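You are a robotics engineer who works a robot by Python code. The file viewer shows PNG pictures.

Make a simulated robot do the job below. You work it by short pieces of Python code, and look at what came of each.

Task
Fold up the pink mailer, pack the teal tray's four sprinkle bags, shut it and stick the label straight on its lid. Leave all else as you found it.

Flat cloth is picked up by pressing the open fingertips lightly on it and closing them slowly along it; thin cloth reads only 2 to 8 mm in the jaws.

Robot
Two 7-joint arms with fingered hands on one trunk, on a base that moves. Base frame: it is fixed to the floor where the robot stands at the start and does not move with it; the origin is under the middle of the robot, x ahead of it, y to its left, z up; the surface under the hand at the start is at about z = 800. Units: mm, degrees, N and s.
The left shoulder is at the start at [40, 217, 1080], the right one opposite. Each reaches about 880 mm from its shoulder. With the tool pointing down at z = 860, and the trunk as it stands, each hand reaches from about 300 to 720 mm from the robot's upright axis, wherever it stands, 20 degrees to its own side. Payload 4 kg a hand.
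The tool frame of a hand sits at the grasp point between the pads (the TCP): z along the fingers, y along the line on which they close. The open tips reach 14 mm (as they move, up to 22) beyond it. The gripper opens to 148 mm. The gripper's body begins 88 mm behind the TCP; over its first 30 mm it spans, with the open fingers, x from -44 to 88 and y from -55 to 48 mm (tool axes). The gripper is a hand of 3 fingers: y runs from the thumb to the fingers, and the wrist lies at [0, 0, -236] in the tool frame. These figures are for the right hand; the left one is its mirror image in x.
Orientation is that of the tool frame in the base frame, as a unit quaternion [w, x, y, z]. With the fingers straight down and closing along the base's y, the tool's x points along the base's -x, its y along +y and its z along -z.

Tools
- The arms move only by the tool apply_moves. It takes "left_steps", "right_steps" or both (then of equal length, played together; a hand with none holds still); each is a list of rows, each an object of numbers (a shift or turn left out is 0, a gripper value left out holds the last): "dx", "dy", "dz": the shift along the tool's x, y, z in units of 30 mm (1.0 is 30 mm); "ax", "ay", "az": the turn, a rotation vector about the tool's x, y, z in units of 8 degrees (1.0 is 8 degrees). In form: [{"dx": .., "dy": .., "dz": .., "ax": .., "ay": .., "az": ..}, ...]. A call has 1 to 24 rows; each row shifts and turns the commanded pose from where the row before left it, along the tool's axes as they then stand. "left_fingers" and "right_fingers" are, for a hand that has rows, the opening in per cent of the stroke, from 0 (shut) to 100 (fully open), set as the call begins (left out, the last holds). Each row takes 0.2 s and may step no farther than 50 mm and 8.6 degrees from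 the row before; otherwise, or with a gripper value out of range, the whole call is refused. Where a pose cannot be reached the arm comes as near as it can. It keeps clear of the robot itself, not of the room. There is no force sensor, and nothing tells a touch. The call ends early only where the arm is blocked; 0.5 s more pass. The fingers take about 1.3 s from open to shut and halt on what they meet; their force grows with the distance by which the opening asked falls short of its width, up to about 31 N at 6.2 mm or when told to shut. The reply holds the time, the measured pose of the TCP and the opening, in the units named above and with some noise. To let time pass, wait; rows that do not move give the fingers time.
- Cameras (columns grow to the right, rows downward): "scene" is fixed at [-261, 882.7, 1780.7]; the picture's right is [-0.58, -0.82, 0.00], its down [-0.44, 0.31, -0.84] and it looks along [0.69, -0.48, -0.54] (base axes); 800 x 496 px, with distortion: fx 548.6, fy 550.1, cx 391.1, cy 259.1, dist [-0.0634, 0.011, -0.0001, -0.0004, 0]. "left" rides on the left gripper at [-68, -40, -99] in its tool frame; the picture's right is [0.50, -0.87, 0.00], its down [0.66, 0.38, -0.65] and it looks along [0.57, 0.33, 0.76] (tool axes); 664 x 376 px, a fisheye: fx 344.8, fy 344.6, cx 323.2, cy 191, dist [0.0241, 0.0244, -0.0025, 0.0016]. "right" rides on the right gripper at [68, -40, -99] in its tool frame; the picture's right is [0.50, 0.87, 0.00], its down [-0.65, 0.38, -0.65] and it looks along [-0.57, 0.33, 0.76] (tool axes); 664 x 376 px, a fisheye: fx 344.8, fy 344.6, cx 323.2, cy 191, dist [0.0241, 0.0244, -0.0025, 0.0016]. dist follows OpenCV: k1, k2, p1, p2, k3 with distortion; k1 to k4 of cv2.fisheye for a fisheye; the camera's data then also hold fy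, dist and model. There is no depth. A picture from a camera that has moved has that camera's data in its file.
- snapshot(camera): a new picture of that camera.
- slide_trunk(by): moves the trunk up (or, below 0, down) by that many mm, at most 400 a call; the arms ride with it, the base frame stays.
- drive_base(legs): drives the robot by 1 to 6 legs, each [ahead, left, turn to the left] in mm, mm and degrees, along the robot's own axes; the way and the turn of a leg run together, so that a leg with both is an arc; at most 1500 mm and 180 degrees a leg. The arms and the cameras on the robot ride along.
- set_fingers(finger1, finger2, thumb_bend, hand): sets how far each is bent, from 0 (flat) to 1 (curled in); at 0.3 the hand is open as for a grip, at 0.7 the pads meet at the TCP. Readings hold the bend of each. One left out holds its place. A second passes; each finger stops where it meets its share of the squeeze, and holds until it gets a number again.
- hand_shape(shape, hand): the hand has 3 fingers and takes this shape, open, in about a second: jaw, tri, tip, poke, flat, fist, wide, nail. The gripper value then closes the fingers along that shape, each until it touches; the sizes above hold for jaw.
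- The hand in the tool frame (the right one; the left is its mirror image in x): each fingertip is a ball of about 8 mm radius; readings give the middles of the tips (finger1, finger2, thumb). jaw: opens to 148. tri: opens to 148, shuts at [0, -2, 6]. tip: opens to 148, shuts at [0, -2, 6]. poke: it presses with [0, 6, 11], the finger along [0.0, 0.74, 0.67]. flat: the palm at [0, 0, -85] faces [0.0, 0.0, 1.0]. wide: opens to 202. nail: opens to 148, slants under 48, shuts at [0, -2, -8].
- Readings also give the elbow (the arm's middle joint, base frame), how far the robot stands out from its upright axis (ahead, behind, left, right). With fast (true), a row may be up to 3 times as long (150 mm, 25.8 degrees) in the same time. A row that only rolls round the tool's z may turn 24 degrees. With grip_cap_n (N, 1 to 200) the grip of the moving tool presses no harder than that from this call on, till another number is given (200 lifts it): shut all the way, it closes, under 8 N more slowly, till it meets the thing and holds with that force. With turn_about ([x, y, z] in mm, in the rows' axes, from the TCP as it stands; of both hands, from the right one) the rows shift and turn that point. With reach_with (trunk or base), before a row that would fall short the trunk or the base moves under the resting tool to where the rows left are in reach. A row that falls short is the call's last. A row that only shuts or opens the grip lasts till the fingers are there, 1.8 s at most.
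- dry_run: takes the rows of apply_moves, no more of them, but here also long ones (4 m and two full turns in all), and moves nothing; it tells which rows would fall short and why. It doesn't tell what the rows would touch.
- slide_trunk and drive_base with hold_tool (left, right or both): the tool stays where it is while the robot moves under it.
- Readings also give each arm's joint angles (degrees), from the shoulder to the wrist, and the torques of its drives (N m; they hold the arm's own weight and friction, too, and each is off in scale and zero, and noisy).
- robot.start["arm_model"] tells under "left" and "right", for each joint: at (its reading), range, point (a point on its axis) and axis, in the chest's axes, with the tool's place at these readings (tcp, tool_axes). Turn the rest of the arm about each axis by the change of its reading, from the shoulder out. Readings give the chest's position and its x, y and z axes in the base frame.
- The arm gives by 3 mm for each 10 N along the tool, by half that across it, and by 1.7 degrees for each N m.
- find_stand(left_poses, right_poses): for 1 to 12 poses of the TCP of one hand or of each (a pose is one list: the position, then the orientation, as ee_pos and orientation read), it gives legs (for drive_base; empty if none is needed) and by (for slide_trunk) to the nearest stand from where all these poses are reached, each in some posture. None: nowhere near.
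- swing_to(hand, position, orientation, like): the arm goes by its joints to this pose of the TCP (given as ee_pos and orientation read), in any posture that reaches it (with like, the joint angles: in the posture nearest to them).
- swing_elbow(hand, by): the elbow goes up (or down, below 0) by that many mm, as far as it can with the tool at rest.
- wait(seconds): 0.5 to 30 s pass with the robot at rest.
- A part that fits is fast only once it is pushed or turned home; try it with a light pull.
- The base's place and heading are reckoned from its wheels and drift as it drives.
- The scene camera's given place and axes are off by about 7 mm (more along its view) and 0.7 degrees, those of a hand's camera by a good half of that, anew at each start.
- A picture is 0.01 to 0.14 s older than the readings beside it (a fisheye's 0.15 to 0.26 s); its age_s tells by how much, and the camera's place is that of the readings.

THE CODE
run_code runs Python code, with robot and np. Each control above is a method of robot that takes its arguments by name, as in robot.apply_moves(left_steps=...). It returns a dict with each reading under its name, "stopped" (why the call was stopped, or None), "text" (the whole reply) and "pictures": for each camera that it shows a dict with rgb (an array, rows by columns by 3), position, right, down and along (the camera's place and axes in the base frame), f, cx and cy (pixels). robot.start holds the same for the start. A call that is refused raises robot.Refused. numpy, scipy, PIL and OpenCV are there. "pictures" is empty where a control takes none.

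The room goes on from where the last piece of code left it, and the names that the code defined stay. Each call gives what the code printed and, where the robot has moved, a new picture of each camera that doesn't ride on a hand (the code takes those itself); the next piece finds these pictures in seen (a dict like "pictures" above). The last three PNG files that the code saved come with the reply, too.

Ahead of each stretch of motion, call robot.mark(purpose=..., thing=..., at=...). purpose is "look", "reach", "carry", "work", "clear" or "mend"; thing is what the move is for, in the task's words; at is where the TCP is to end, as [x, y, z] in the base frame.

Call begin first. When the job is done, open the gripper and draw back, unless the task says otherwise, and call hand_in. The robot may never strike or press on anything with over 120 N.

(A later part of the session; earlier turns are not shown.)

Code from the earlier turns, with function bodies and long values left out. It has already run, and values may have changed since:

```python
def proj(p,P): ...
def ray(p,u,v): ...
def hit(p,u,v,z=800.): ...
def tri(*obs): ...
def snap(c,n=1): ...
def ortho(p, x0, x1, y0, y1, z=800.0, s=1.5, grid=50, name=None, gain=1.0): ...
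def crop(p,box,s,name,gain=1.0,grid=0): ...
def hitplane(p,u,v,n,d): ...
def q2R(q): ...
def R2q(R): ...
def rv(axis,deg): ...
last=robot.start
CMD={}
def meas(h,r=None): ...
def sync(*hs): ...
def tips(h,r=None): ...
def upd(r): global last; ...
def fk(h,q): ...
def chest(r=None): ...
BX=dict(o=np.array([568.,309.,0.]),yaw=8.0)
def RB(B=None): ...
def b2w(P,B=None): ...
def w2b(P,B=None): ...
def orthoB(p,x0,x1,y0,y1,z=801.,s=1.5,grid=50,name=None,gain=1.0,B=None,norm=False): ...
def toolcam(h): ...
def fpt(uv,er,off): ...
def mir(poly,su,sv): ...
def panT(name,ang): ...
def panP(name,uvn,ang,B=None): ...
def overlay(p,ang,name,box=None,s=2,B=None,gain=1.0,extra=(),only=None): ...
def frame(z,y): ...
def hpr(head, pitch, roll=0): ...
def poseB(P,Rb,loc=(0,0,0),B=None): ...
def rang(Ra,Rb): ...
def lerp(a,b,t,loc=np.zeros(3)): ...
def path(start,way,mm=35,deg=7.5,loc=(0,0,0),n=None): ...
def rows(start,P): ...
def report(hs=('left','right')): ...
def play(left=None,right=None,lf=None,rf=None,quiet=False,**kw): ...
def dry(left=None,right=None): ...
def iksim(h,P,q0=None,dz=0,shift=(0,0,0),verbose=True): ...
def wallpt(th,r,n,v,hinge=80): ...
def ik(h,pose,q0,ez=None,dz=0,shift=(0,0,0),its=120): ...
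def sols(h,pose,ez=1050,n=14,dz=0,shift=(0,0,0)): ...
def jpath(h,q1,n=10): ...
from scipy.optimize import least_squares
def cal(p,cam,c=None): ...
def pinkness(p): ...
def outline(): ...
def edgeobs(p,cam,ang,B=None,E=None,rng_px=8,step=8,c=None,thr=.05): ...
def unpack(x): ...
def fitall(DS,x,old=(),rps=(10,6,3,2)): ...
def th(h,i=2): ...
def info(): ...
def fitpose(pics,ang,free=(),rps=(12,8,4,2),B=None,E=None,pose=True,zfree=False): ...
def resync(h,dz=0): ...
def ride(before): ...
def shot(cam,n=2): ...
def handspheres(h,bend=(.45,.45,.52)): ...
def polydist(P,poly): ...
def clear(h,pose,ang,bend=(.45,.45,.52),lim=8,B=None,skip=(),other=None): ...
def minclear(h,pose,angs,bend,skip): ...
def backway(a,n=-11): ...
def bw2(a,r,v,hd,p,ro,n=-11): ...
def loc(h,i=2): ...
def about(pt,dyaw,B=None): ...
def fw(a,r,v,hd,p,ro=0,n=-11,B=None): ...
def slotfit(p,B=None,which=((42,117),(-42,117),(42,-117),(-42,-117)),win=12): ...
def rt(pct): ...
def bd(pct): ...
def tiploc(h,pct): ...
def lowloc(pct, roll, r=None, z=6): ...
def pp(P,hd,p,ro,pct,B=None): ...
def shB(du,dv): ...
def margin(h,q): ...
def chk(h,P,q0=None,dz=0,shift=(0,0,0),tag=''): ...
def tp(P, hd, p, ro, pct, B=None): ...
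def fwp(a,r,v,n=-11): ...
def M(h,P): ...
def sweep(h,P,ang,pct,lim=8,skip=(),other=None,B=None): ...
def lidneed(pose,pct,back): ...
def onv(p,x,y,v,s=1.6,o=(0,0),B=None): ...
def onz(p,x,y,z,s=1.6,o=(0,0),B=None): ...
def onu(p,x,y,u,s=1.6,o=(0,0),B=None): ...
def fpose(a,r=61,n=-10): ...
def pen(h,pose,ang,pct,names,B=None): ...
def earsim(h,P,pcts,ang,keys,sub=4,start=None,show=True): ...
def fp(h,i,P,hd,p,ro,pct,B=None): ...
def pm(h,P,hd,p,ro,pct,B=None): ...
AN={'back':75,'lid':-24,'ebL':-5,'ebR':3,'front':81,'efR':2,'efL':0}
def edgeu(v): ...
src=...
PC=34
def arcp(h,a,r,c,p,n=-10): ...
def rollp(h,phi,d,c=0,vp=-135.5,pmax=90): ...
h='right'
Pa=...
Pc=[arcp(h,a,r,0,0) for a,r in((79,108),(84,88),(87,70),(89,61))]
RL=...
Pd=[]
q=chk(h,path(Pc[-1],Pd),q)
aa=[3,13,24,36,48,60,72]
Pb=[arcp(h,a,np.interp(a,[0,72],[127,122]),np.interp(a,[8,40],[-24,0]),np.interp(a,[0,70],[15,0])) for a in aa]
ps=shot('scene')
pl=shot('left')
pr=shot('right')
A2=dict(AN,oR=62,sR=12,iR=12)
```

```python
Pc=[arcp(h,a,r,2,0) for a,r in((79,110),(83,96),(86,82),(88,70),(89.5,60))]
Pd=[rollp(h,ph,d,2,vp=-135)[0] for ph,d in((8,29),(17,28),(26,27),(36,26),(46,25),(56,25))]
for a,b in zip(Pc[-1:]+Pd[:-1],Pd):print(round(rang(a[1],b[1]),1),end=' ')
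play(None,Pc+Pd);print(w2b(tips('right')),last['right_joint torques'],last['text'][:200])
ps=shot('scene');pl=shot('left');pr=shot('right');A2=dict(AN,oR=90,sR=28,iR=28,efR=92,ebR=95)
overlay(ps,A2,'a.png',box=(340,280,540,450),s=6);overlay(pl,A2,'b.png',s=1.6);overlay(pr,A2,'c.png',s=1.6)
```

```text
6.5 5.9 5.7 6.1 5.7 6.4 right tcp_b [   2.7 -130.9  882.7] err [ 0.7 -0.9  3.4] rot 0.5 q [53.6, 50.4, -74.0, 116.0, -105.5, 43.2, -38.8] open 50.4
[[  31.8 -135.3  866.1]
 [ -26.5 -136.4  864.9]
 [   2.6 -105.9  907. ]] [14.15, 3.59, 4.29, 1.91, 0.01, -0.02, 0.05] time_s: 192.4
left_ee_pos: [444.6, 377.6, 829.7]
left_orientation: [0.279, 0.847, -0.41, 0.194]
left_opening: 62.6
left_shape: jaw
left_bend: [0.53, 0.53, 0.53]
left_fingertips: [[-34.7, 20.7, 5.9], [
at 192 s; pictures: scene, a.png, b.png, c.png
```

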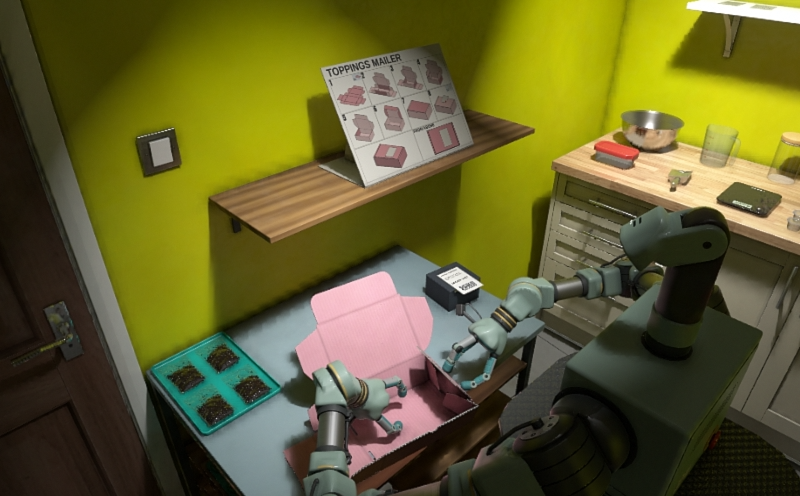

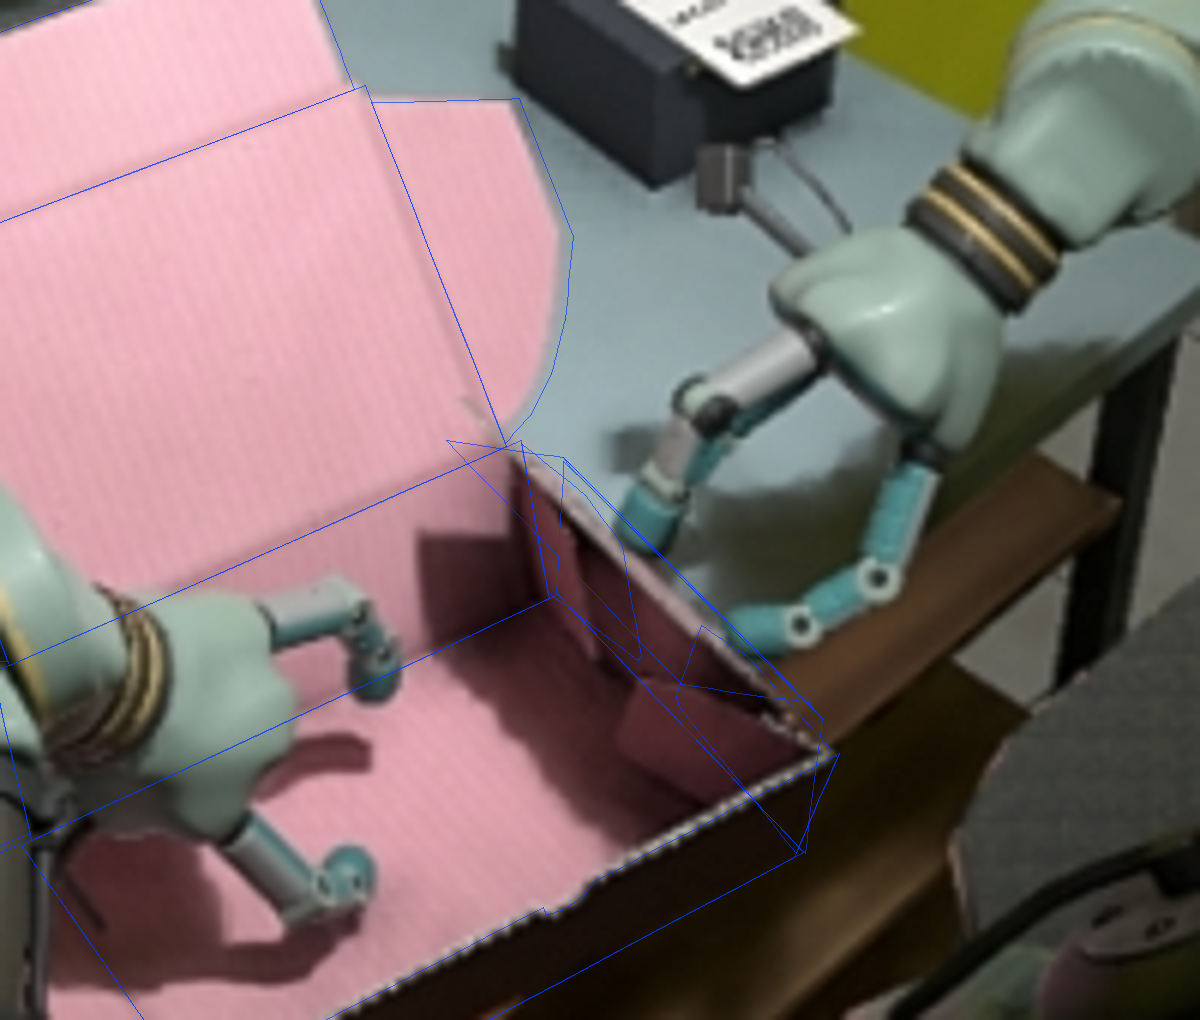

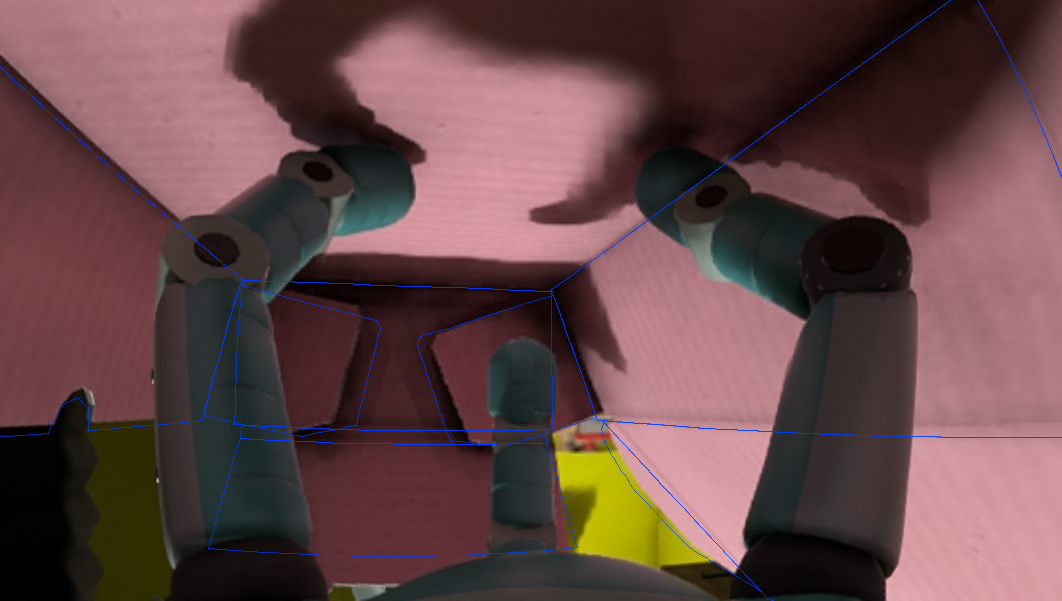

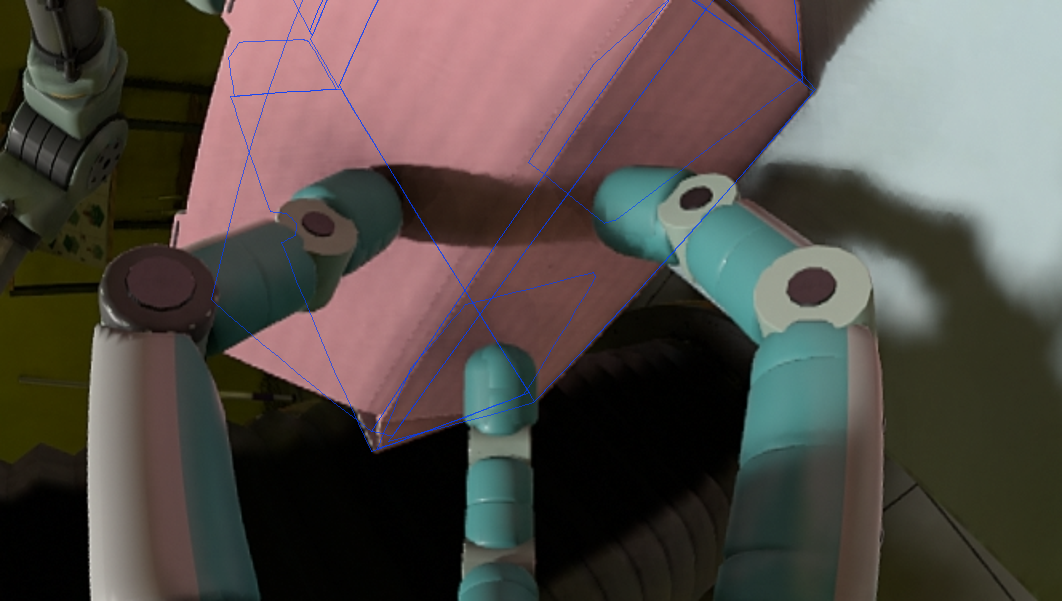

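```python
Pd=[rollp(h,ph,d,2,vp=-135)[0] for ph,d in((65,24),(74,24.5),(83,25),(92,26))]
Pd=[(p-[0,0,2],R) for p,R in Pd]
for a,b in zip([CMD[h]]+Pd[:-1],Pd):print(round(rang(a[1],b[1]),1),end=' ')
play(None,Pd);print(w2b(tips('right')),last['right_joint torques'])
ps=shot('scene');pl=shot('left');pr=shot('right');A2=dict(AN,oR=90,sR=45,iR=45,efR=92,ebR=95,back=80,front=82)
overlay(ps,A2,'a.png',box=(340,280,540,450),s=6);overlay(pl,A2,'b.png',box=(60,130,460,376),s=2.8,gain=1.5);overlay(pr,A2,'c.png',s=1.6)
```

```text
4.2 5.8 5.6 6.2 right tcp_b [   2.8 -126.1  879.3] err [ 0.8 -2.   6. ] rot 0.8 q [68.6, 41.7, -83.4, 117.3, -124.1, 68.0, -23.7] open 50.2
[[  31.9 -136.3  865.6]
 [ -26.4 -137.7  864.6]
 [   2.6  -93.9  892.7]] [15.16, 2.61, 3.47, 0.44, -0.36, 0.71, 0.12]
at 194 s; pictures: scene, a.png, b.png, c.png
```

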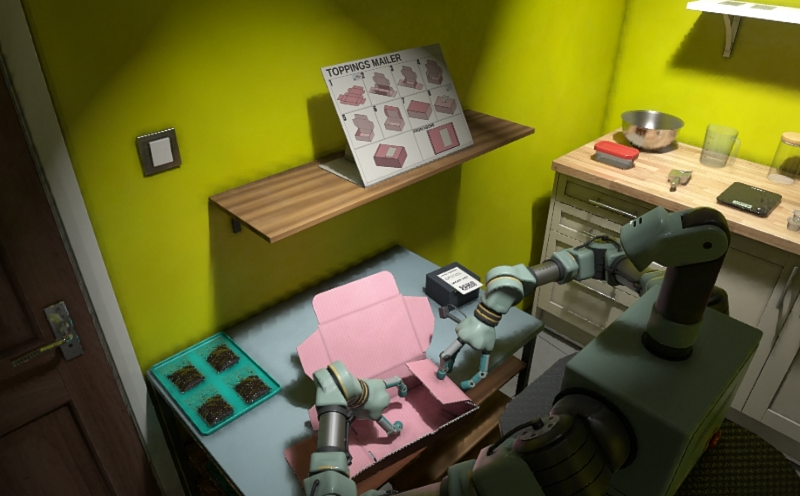

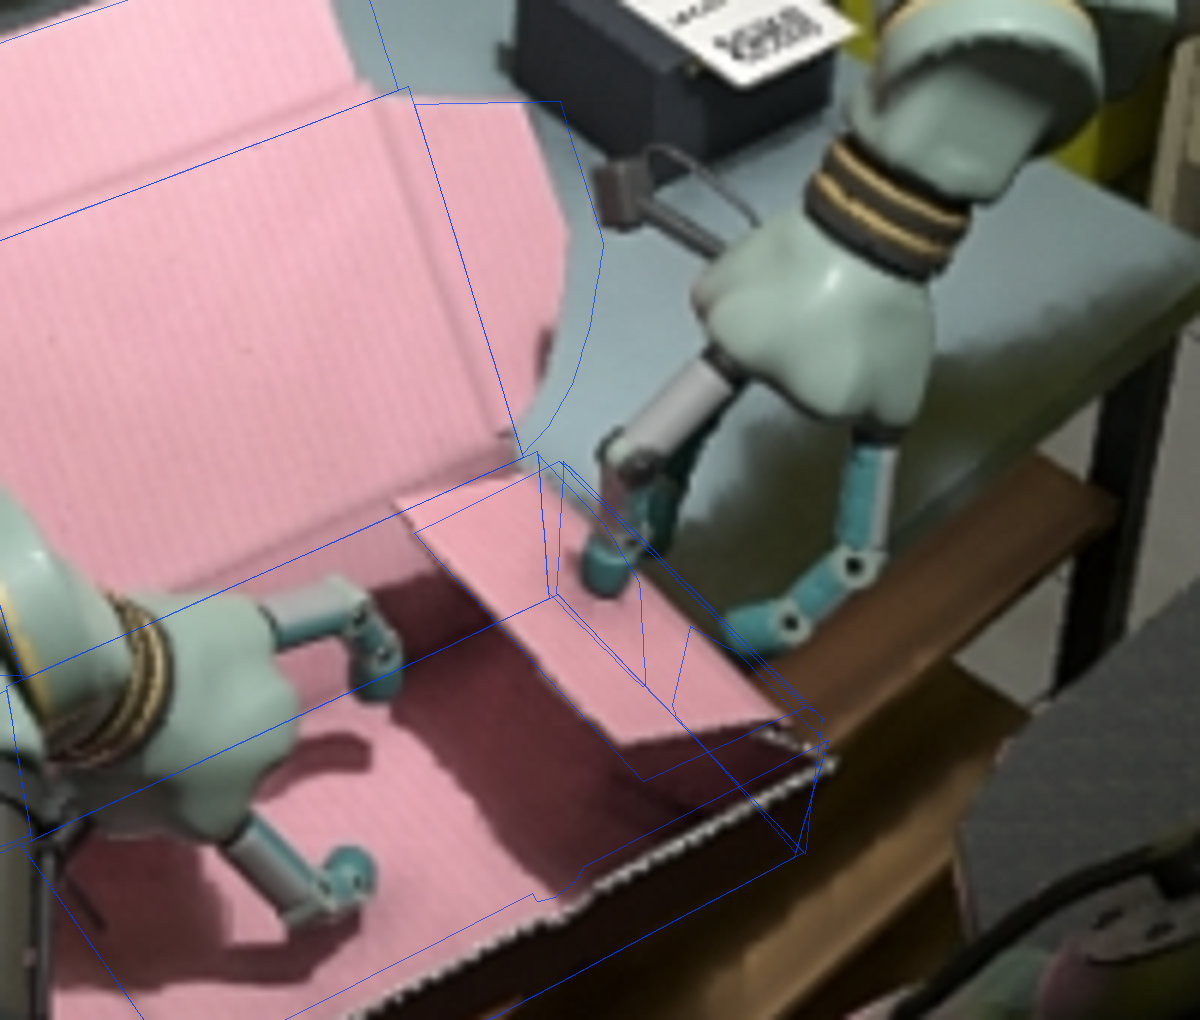

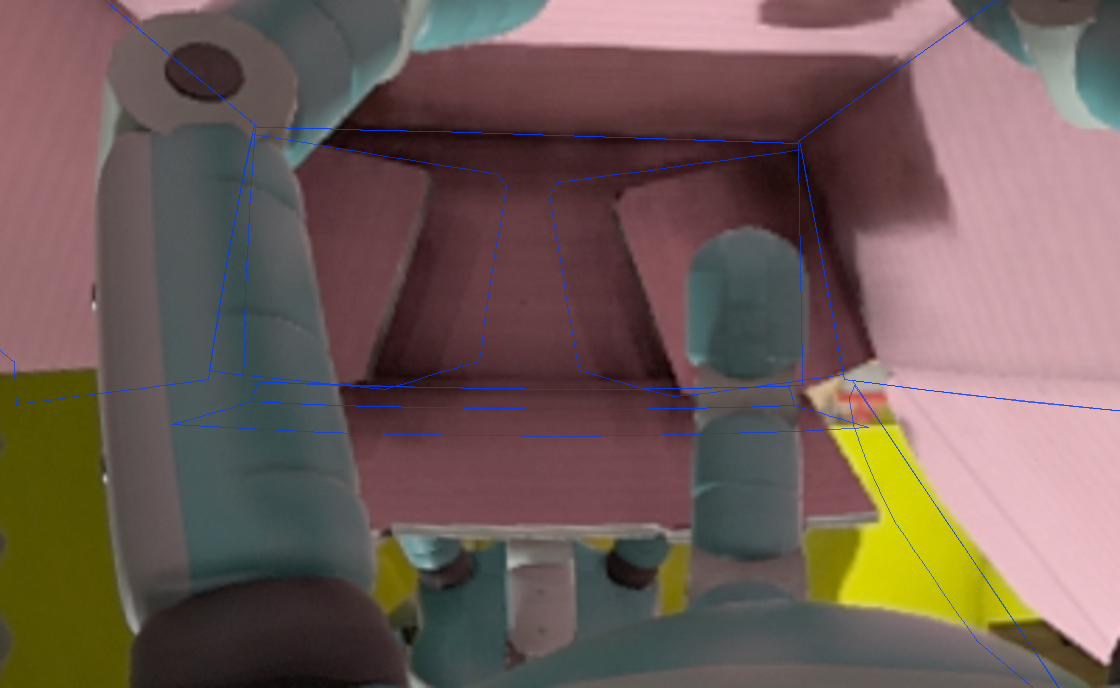

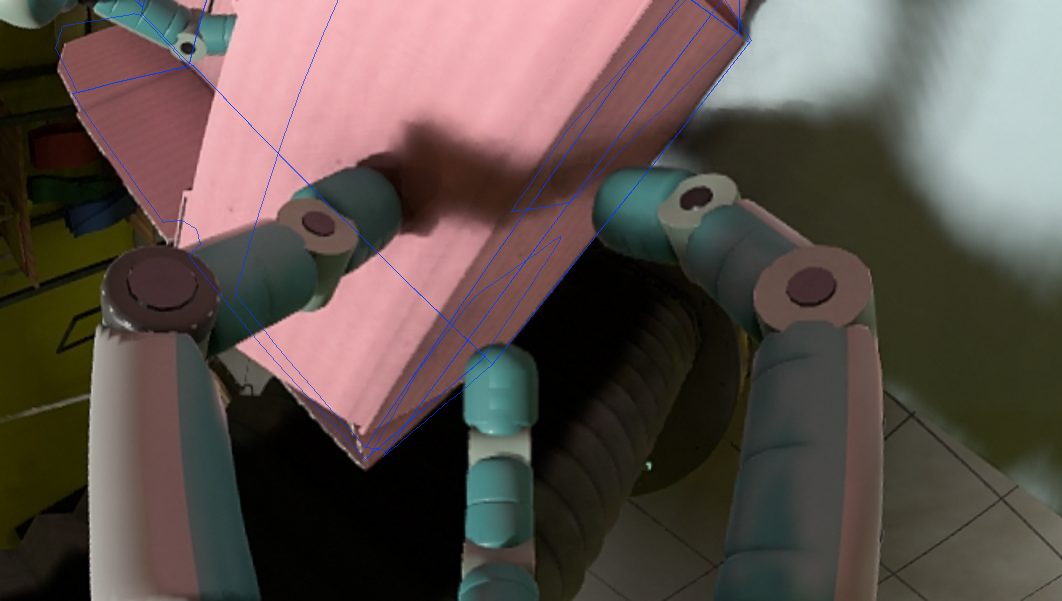

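```python
src='''
def ptfit(obs,ang,free,B=None,pose=False,sg=30):
    # obs: (pic,panel,(a,b),(x,y),scale,origin)
    B=dict(B or BX);a0=np.array([ang.get(k,0) for k in free],float)
    def un(x):
        an=dict(ang);an.update({k:v for k,v in zip(free,a0+x[3:])})
        return dict(o=b2w([x[0],x[1],0],B),yaw=B['yaw']+x[2],z=B['z']),an
    def raw(x):
        Bn,an=un(x);return np.array([proj(p,b2w(panP(n,[ab],an,Bn),Bn))[0]-(np.array(xy)/s-.5+o) for p,n,ab,xy,s,o in obs])
    s_=np.r_[[10,10,3] if pose else [.01]*3,[sg]*len(free)]
    x=least_squares(lambda x:np.r_[raw(x).ravel(),x/s_],np.zeros(3+len(free))).x;Bn,an=un(x)
    print(np.round(x[:3],1),{k:round(float(an[k]),1) for k in free},raw(x).round(1).tolist());return Bn,an
'''
open('lib7.py','w').write(src);exec(src)
o1=(60,130);o2=(340,280)
obs=[(pl,'ebR',(85,-196),(620,195),2.8,o1),(pl,'ebR',(135,-196),(680,385),2.8,o1),(pl,'efR',(-85,-196),(428,172),2.8,o1),(pl,'efR',(-135,-196),(370,382),2.8,o1),
(pl,'iR',(74,-274),(878,517),2.8,o1),(pl,'back',(152.5,-117),(885,368),2.8,o1),(pl,'oR',(81,-197.5),(800,385),2.8,o1),
(ps,'iR',(74,-274),(393,500),6,o2),(ps,'iR',(-74,-274),(620,744),6,o2),(ps,'front',(-153.5,-120),(835,765),6,o2),(ps,'lid',(308.5,-113),(370,85),6,o2),
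(pr,'front',(-153.5,-120),(367,468),1.6,(0,0)),(pr,'iR',(-77,-205),(356,427),1.6,(0,0))]
_,A2=ptfit(obs,dict(AN,oR=95,sR=32,iR=32,efR=118,ebR=115),('back','front','ebR','efR','oR','sR','iR'))
overlay(ps,A2,'a.png',box=(340,280,540,450),s=6);overlay(pl,A2,'b.png',box=(60,130,460,376),s=2.8,gain=1.5);overlay(pr,A2,'c.png',s=1.6)
for n,pts in (('ebR',[(151,-120),(147,-171),(135,-196)]),('efR',[(-151,-120),(-147,-171),(-135,-196)]),('iR',[(77,-205),(74,-276)]),('oR',[(81,-197.5)])):print(n,panP(n,pts,A2).round(1).tolist())
```

```text
[ 0. -0.  0.] {'back': 72.2, 'front': 75.3, 'ebR': 125.1, 'efR': 127.5, 'oR': 95.1, 'sR': 60.5, 'iR': 6.2} [[-0.5, -0.4], [0.9, 3.0], [0.3, 0.2], [-0.1, -0.9], [-1.7, -0.7], [-2.4, 1.1], [3.1, 0.3], [2.7, -0.1], [3.4, 0.6], [1.3, -1.1], [0.4, -0.0], [-3.4, -0.3], [-1.3, -0.5]]
ebR [[101.7, -120.0, 868.4], [60.7, -90.7, 877.4], [37.6, -76.3, 872.2]]
efR [[-98.1, -120.0, 869.5], [-57.9, -89.0, 875.9], [-35.7, -73.7, 869.3]]
iR [[77.0, -111.1, 876.6], [74.0, -43.7, 898.8]]
oR [[81.0, -118.0, 873.5]]
at 194 s; pictures: a.png, b.png, c.png
```

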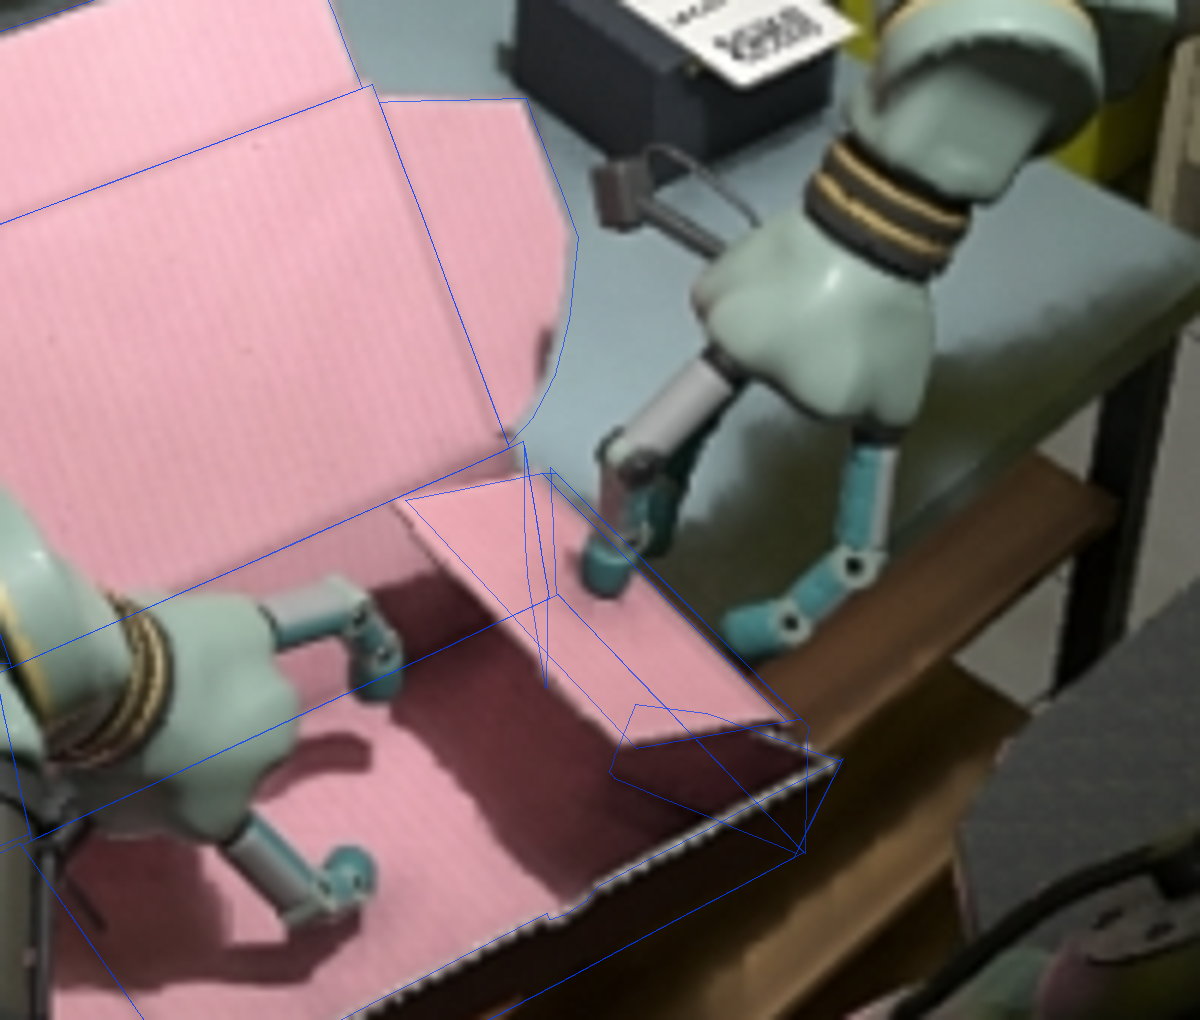

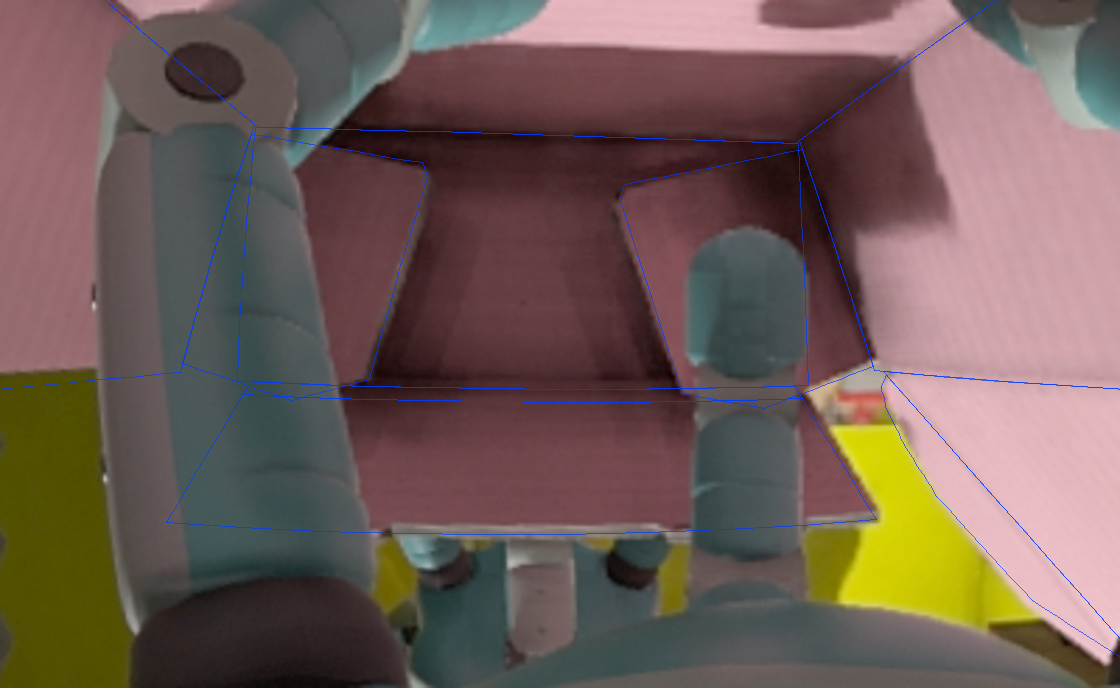

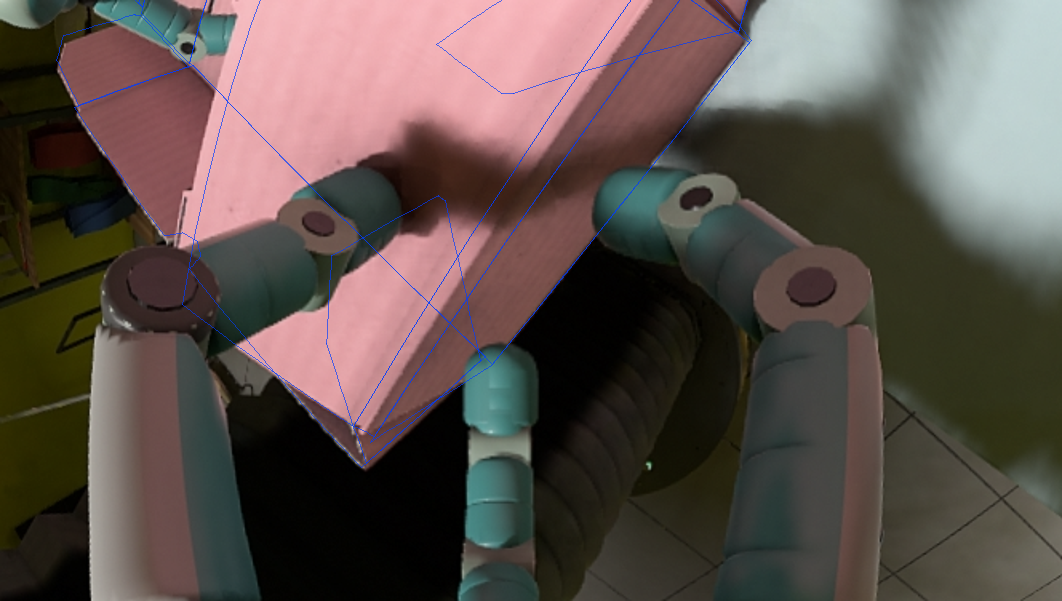

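```python
AN.update(A2)
EL3=[e for e in outline() if e[0] in('ebL','efL')]
crop(ps,(270,380,400,496),8,'a.png');overlay(ps,AN,'b.png',box=(270,380,400,496),s=8)
def wpct(r): return (.7-(.3-(r-82)/150))/.004      # model 'pct' that gives tip radius r in the wide range
def wl(r,ro=60): return lowloc(0,ro,r,np.interp(r,[82,112],[6,-14]))
def wp(P,hd,p,r=110,ro=60): return poseB(P,hpr(hd,p,ro),wl(r,ro))
for p_ in (25,30,35):
    print('pitch',p_)
    W=[wp((24,232,846),-104,p_),wp((22,208,846),-104,p_),wp((-2,206,846),-103,p_),wp((-4,180,846),-92,p_),wp((0,160,846),-90,p_),wp((1,138,846),-90,p_)]
    a=dict(AN,ebL=-6,efL=0);out=[]
    for i,w in enumerate(W):
        o=earsim('left',[w],[wpct(110)],a,('efL','ebL'),sub=8,start=W[max(i-1,0)],show=False);a=o[-1]
        N,C,r=handspheres('left',bd(wpct(110)));T=w2b(w[0]+C@w[1].T)
        print(T[N.index('thT')].round(),T[N.index('f1T')].round(),a['efL'],a['ebL'],{k:v for k,v in clear('left',w,a,bd(wpct(110)),lim=8).items() if k.split('~')[1] not in('efL','ebL')})
    chk('left',path(CMD['left'],[pp((10,120,840),-88,45,60,42)]+W))
```

```text
pitch 25
[116. 209. 846.] [-68. 255. 846.] 0 -6 {}
[114. 185. 846.] [-70. 231. 846.] 0 0 {}
[ 91. 185. 846.] [-95. 227. 846.] 0 18 {}
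[ 91. 177. 846.] [-99. 183. 846.] 15 27 {}
[ 95. 160. 846.] [-95. 160. 846.] 30 34 {}
[ 96. 138. 846.] [-94. 138. 846.] 48 50 {}
 left n 11 worst 0.0 marg 20 qend [ 59.  48. -75.  74. -64.  85.  -2.] elb [-266.  353. 1064.] minelbz 1002
pitch 30
[116. 209. 846.] [-68. 255. 846.] 0 -6 {}
[114. 185. 846.] [-70. 231. 846.] 0 0 {}
[ 91. 185. 846.] [-95. 227. 846.] 0 19 {}
[ 91. 177. 846.] [-99. 183. 846.] 14 27 {}
[ 95. 160. 846.] [-95. 160. 846.] 31 34 {}
[ 96. 138. 846.] [-94. 138. 846.] 50 52 {}
 left n 10 worst 0.0 marg 32 qend [ 59.  48. -73.  78. -70.  83.   5.] elb [-267.  355. 1066.] minelbz 1003
pitch 35
[116. 209. 846.] [-68. 255. 846.] 0 -6 {}
[114. 185. 846.] [-70. 231. 846.] 0 0 {}
[ 91. 185. 846.] [-95. 227. 846.] 0 20 {}
[ 91. 177. 846.] [-99. 183. 846.] 14 28 {}
[ 95. 160. 846.] [-95. 160. 846.] 32 36 {}
[ 96. 138. 846.] [-94. 138. 846.] 52 55 {}
 left n 10 worst 0.0 marg 44 qend [ 60.  49. -72.  81. -76.  82.  11.] elb [-266.  355. 1069.] minelbz 1002
at 194 s; pictures: a.png, b.png
```

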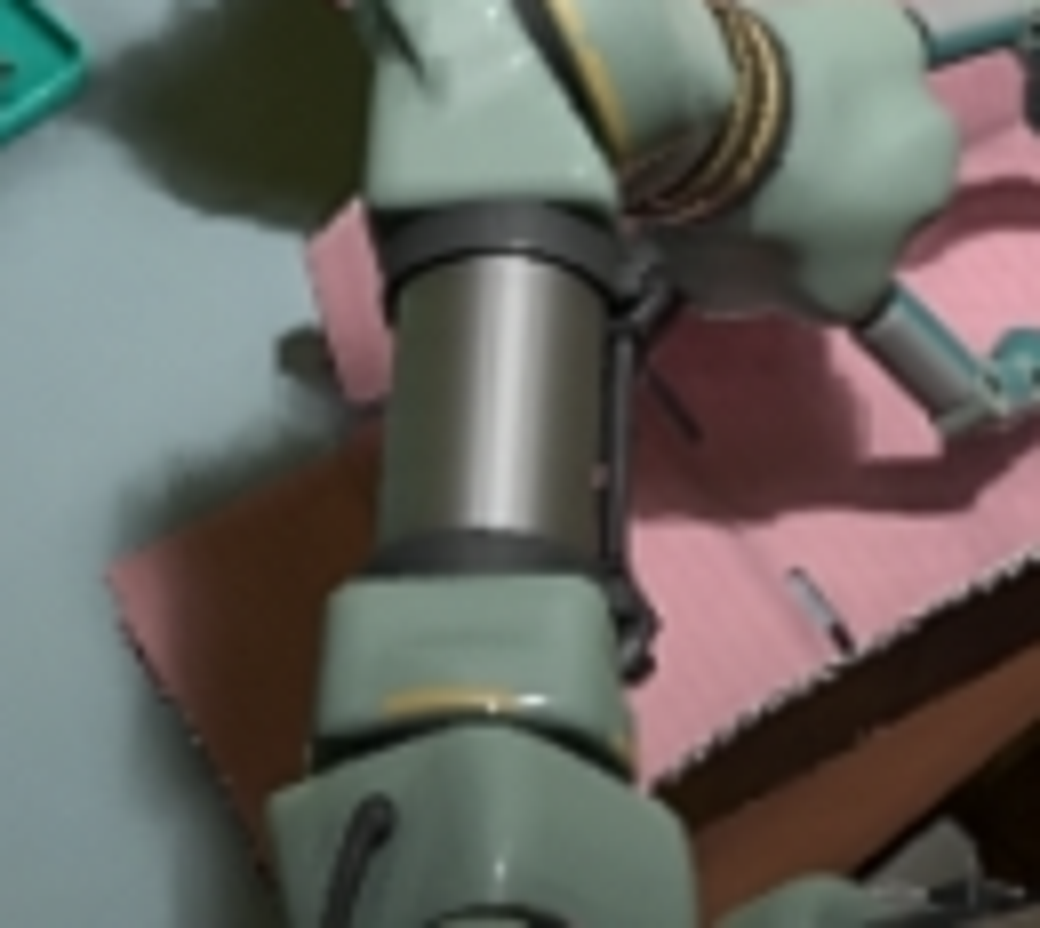

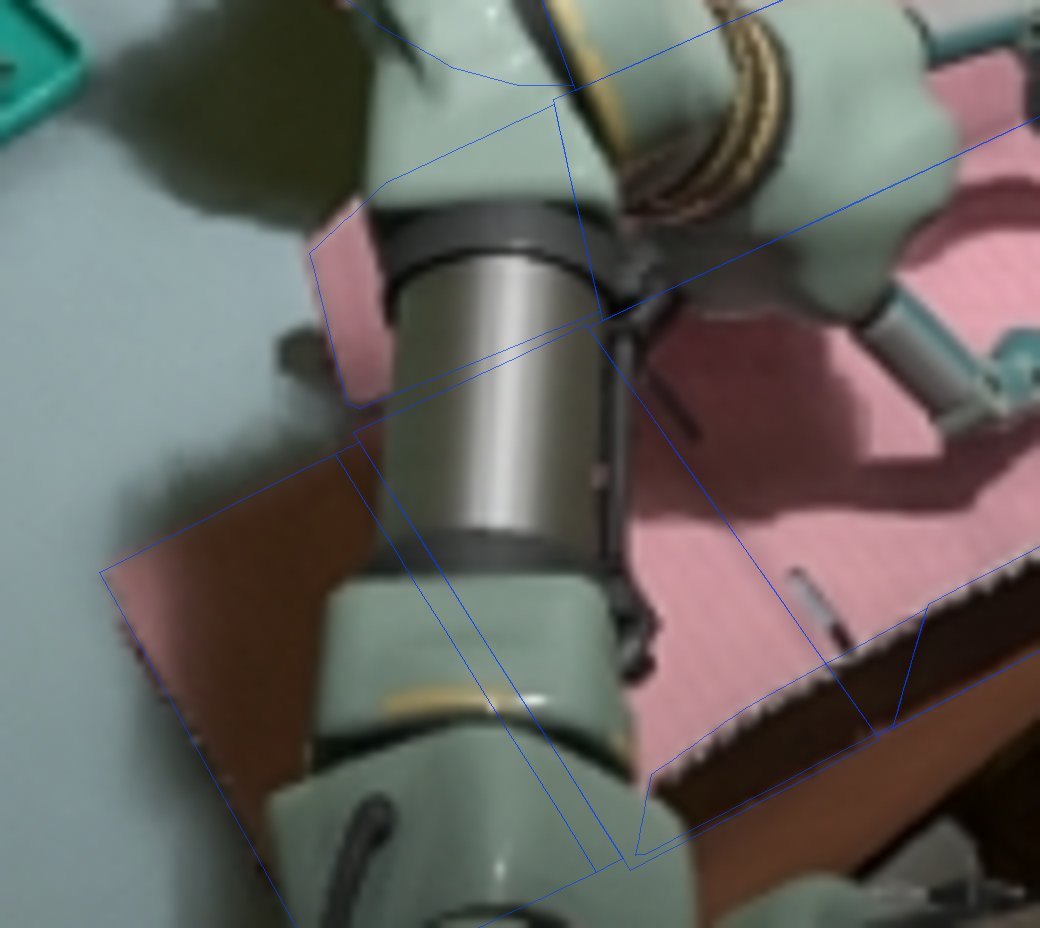

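```python
PW=28
W0=wp((24,236,848),-104,PW)
up=(CMD['left'][0]+RB()@[-6,6,26],CMD['left'][1])
PL=path(CMD['left'],[up],n=2)+path(up,[pp((10,130,850),-88,42,60,42),W0],mm=32,deg=6)
sweep('left',PL,AN,42,lim=8);print(clear('left',W0,AN,bd(wpct(110)),lim=12),clear('left',W0,AN,bd(100),lim=12))
robot.mark(purpose='reach',thing='pink mailer front and back walls',at=[float(x) for x in wp((1,138,846),-90,PW)[0]])
play(PL,None)
upd(robot.hand_shape(shape='wide',hand='left'));upd(robot.wait(seconds=.5));print(last['left_fingertips'],last['left_bend'],w2b(tips('left')));report()
ps=shot('scene');pl=shot('left');pr=shot('right')
overlay(ps,AN,'a.png',box=(240,230,580,496),s=3.6);overlay(pl,AN,'b.png',s=1.6);overlay(pr,AN,'c.png',s=1.6)
```

```text
left 9 {'f1T~floor': (7, 0), 'thT~floor': (7, 0)}
{} {'th2~ebL': 7, 'thT~ebL': 6}
left tcp_b [ 13.5 201.8 890.9] err [-1.6  1.8  0.3] rot 0.7 q [66.7, 36.0, -71.0, 34.2, -101.9, 136.5, -47.5] open 61.7
[[-95.2, 55.1, -11.7], [94.5, 55.2, -10.9], [-0.1, -109.4, -13.8]] [0.05, 0.06, 0.0] [[-69.9 259.8 847.9]
 [  2.4 160.2 992.3]
 [115.1 216.2 850.1]]
left tcp_b [ 13.7 201.6 891. ] err [-1.3  1.5  0.4] rot 0.7 q [66.7, 36.0, -70.9, 34.3, -101.9, 136.4, -47.4] open 201.1
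right tcp_b [   2.8 -122.9  878.4] err [0.8 1.2 5.1] rot 0.8 q [68.7, 41.7, -83.4, 117.6, -124.3, 68.1, -23.4] open 50.9
at 199 s; pictures: scene, a.png, b.png, c.png
```

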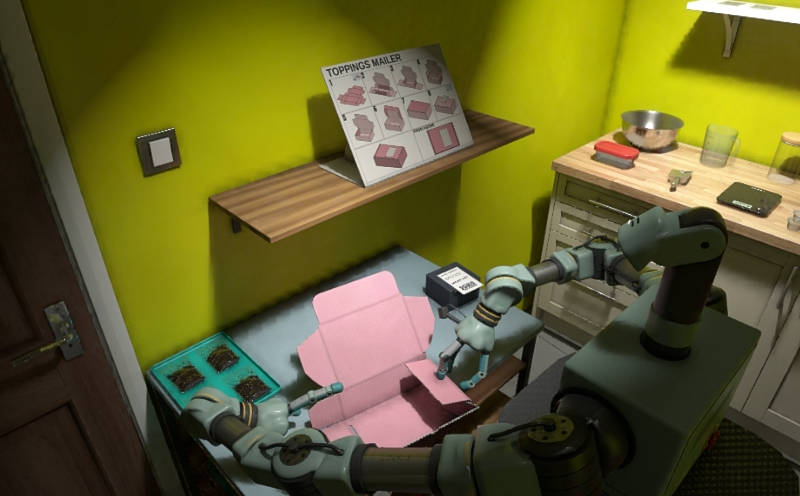

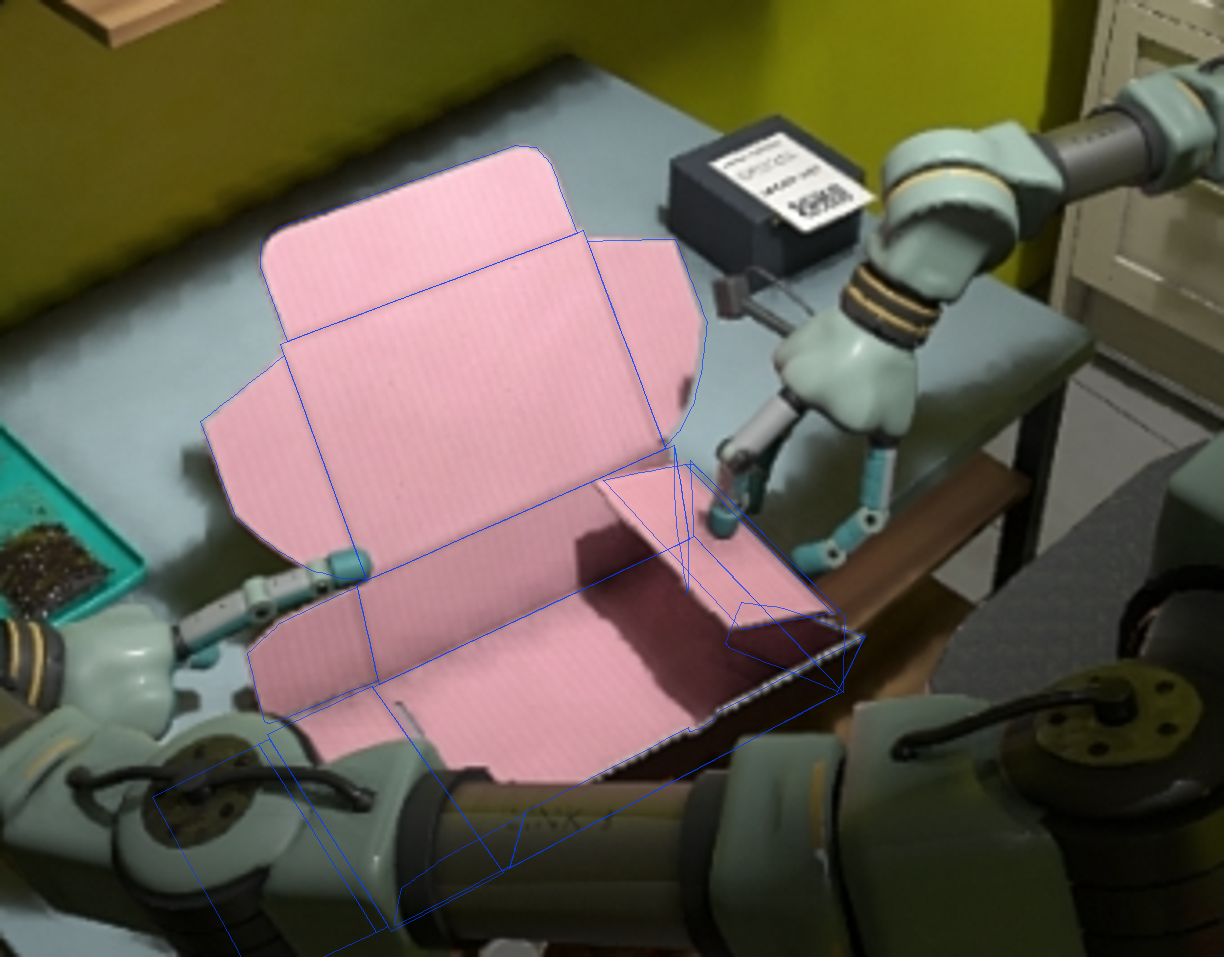

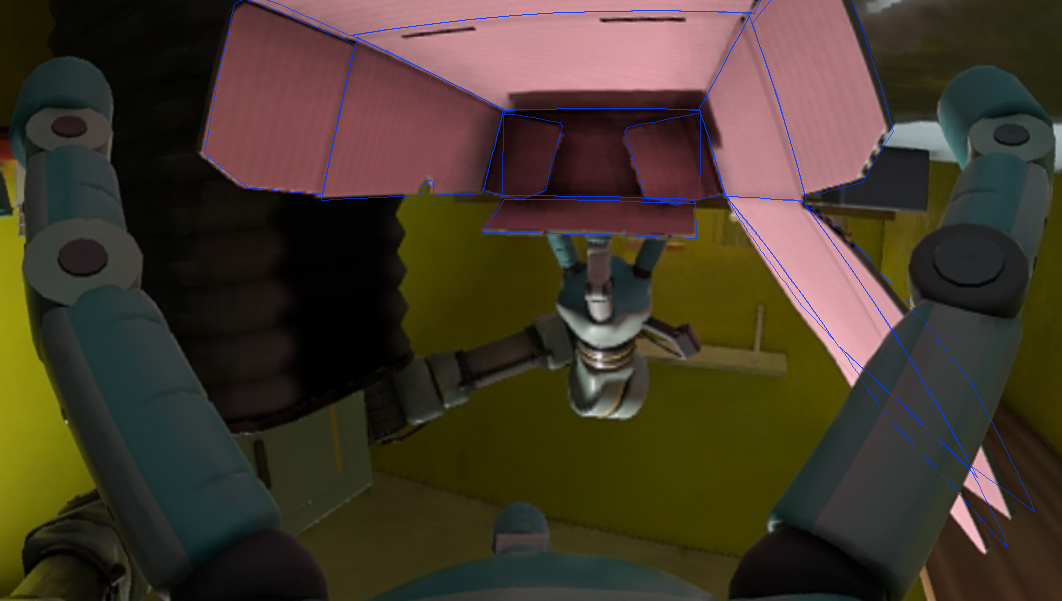

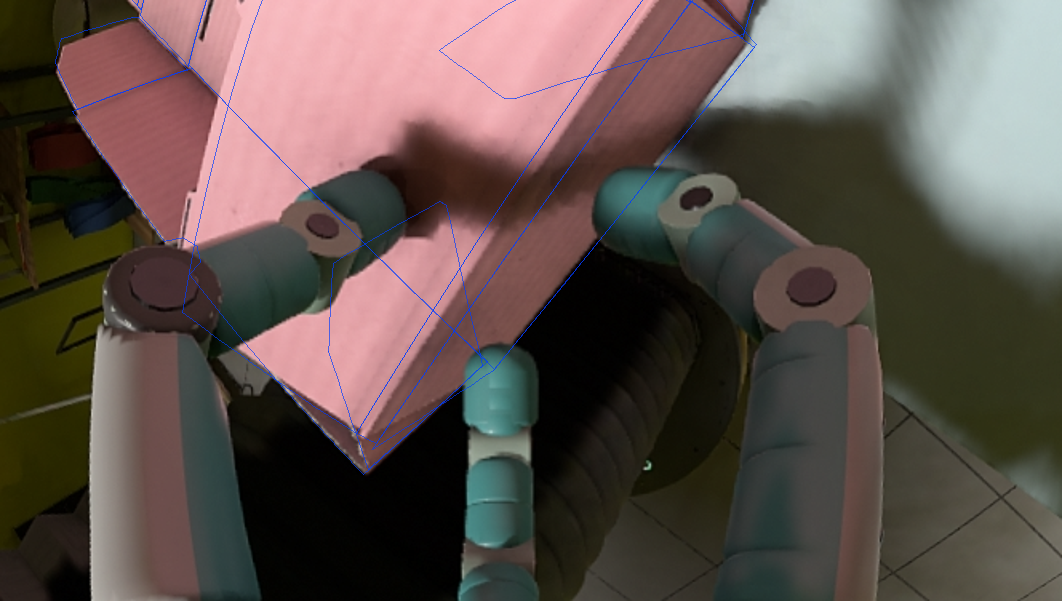

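```python
W=[wp((23,208,848),-104,PW),wp((-2,206,848),-103,PW),wp((-4,180,848),-92,PW),wp((1,156,848),-90,PW)]
PL=path(CMD['left'],W,mm=14,deg=4,loc=wl(110))
play(PL,None);print(w2b(tips('left')),last['left_joint torques'])
ps=shot('scene');pl=shot('left');pr=shot('right');A2=dict(AN,efL=33,ebL=36)
overlay(ps,A2,'a.png',box=(240,230,580,496),s=3.6);overlay(pl,A2,'b.png',s=1.6);overlay(pr,A2,'c.png',s=1.6)
```

```text
left tcp_b [  1.3 117.9 892.5] err [ 0.3 -1.1  1.9] rot 0.5 q [44.8, 44.1, -43.3, 76.8, -92.7, 101.5, 4.5] open 201.4
[[-95.2 154.3 848.3]
 [  0.1  76.2 994.2]
 [ 96.2 155.7 852. ]] [15.34, 5.8, 5.46, 2.07, 0.62, 0.28, -0.02]
at 202 s; pictures: scene, a.png, b.png, c.png
```

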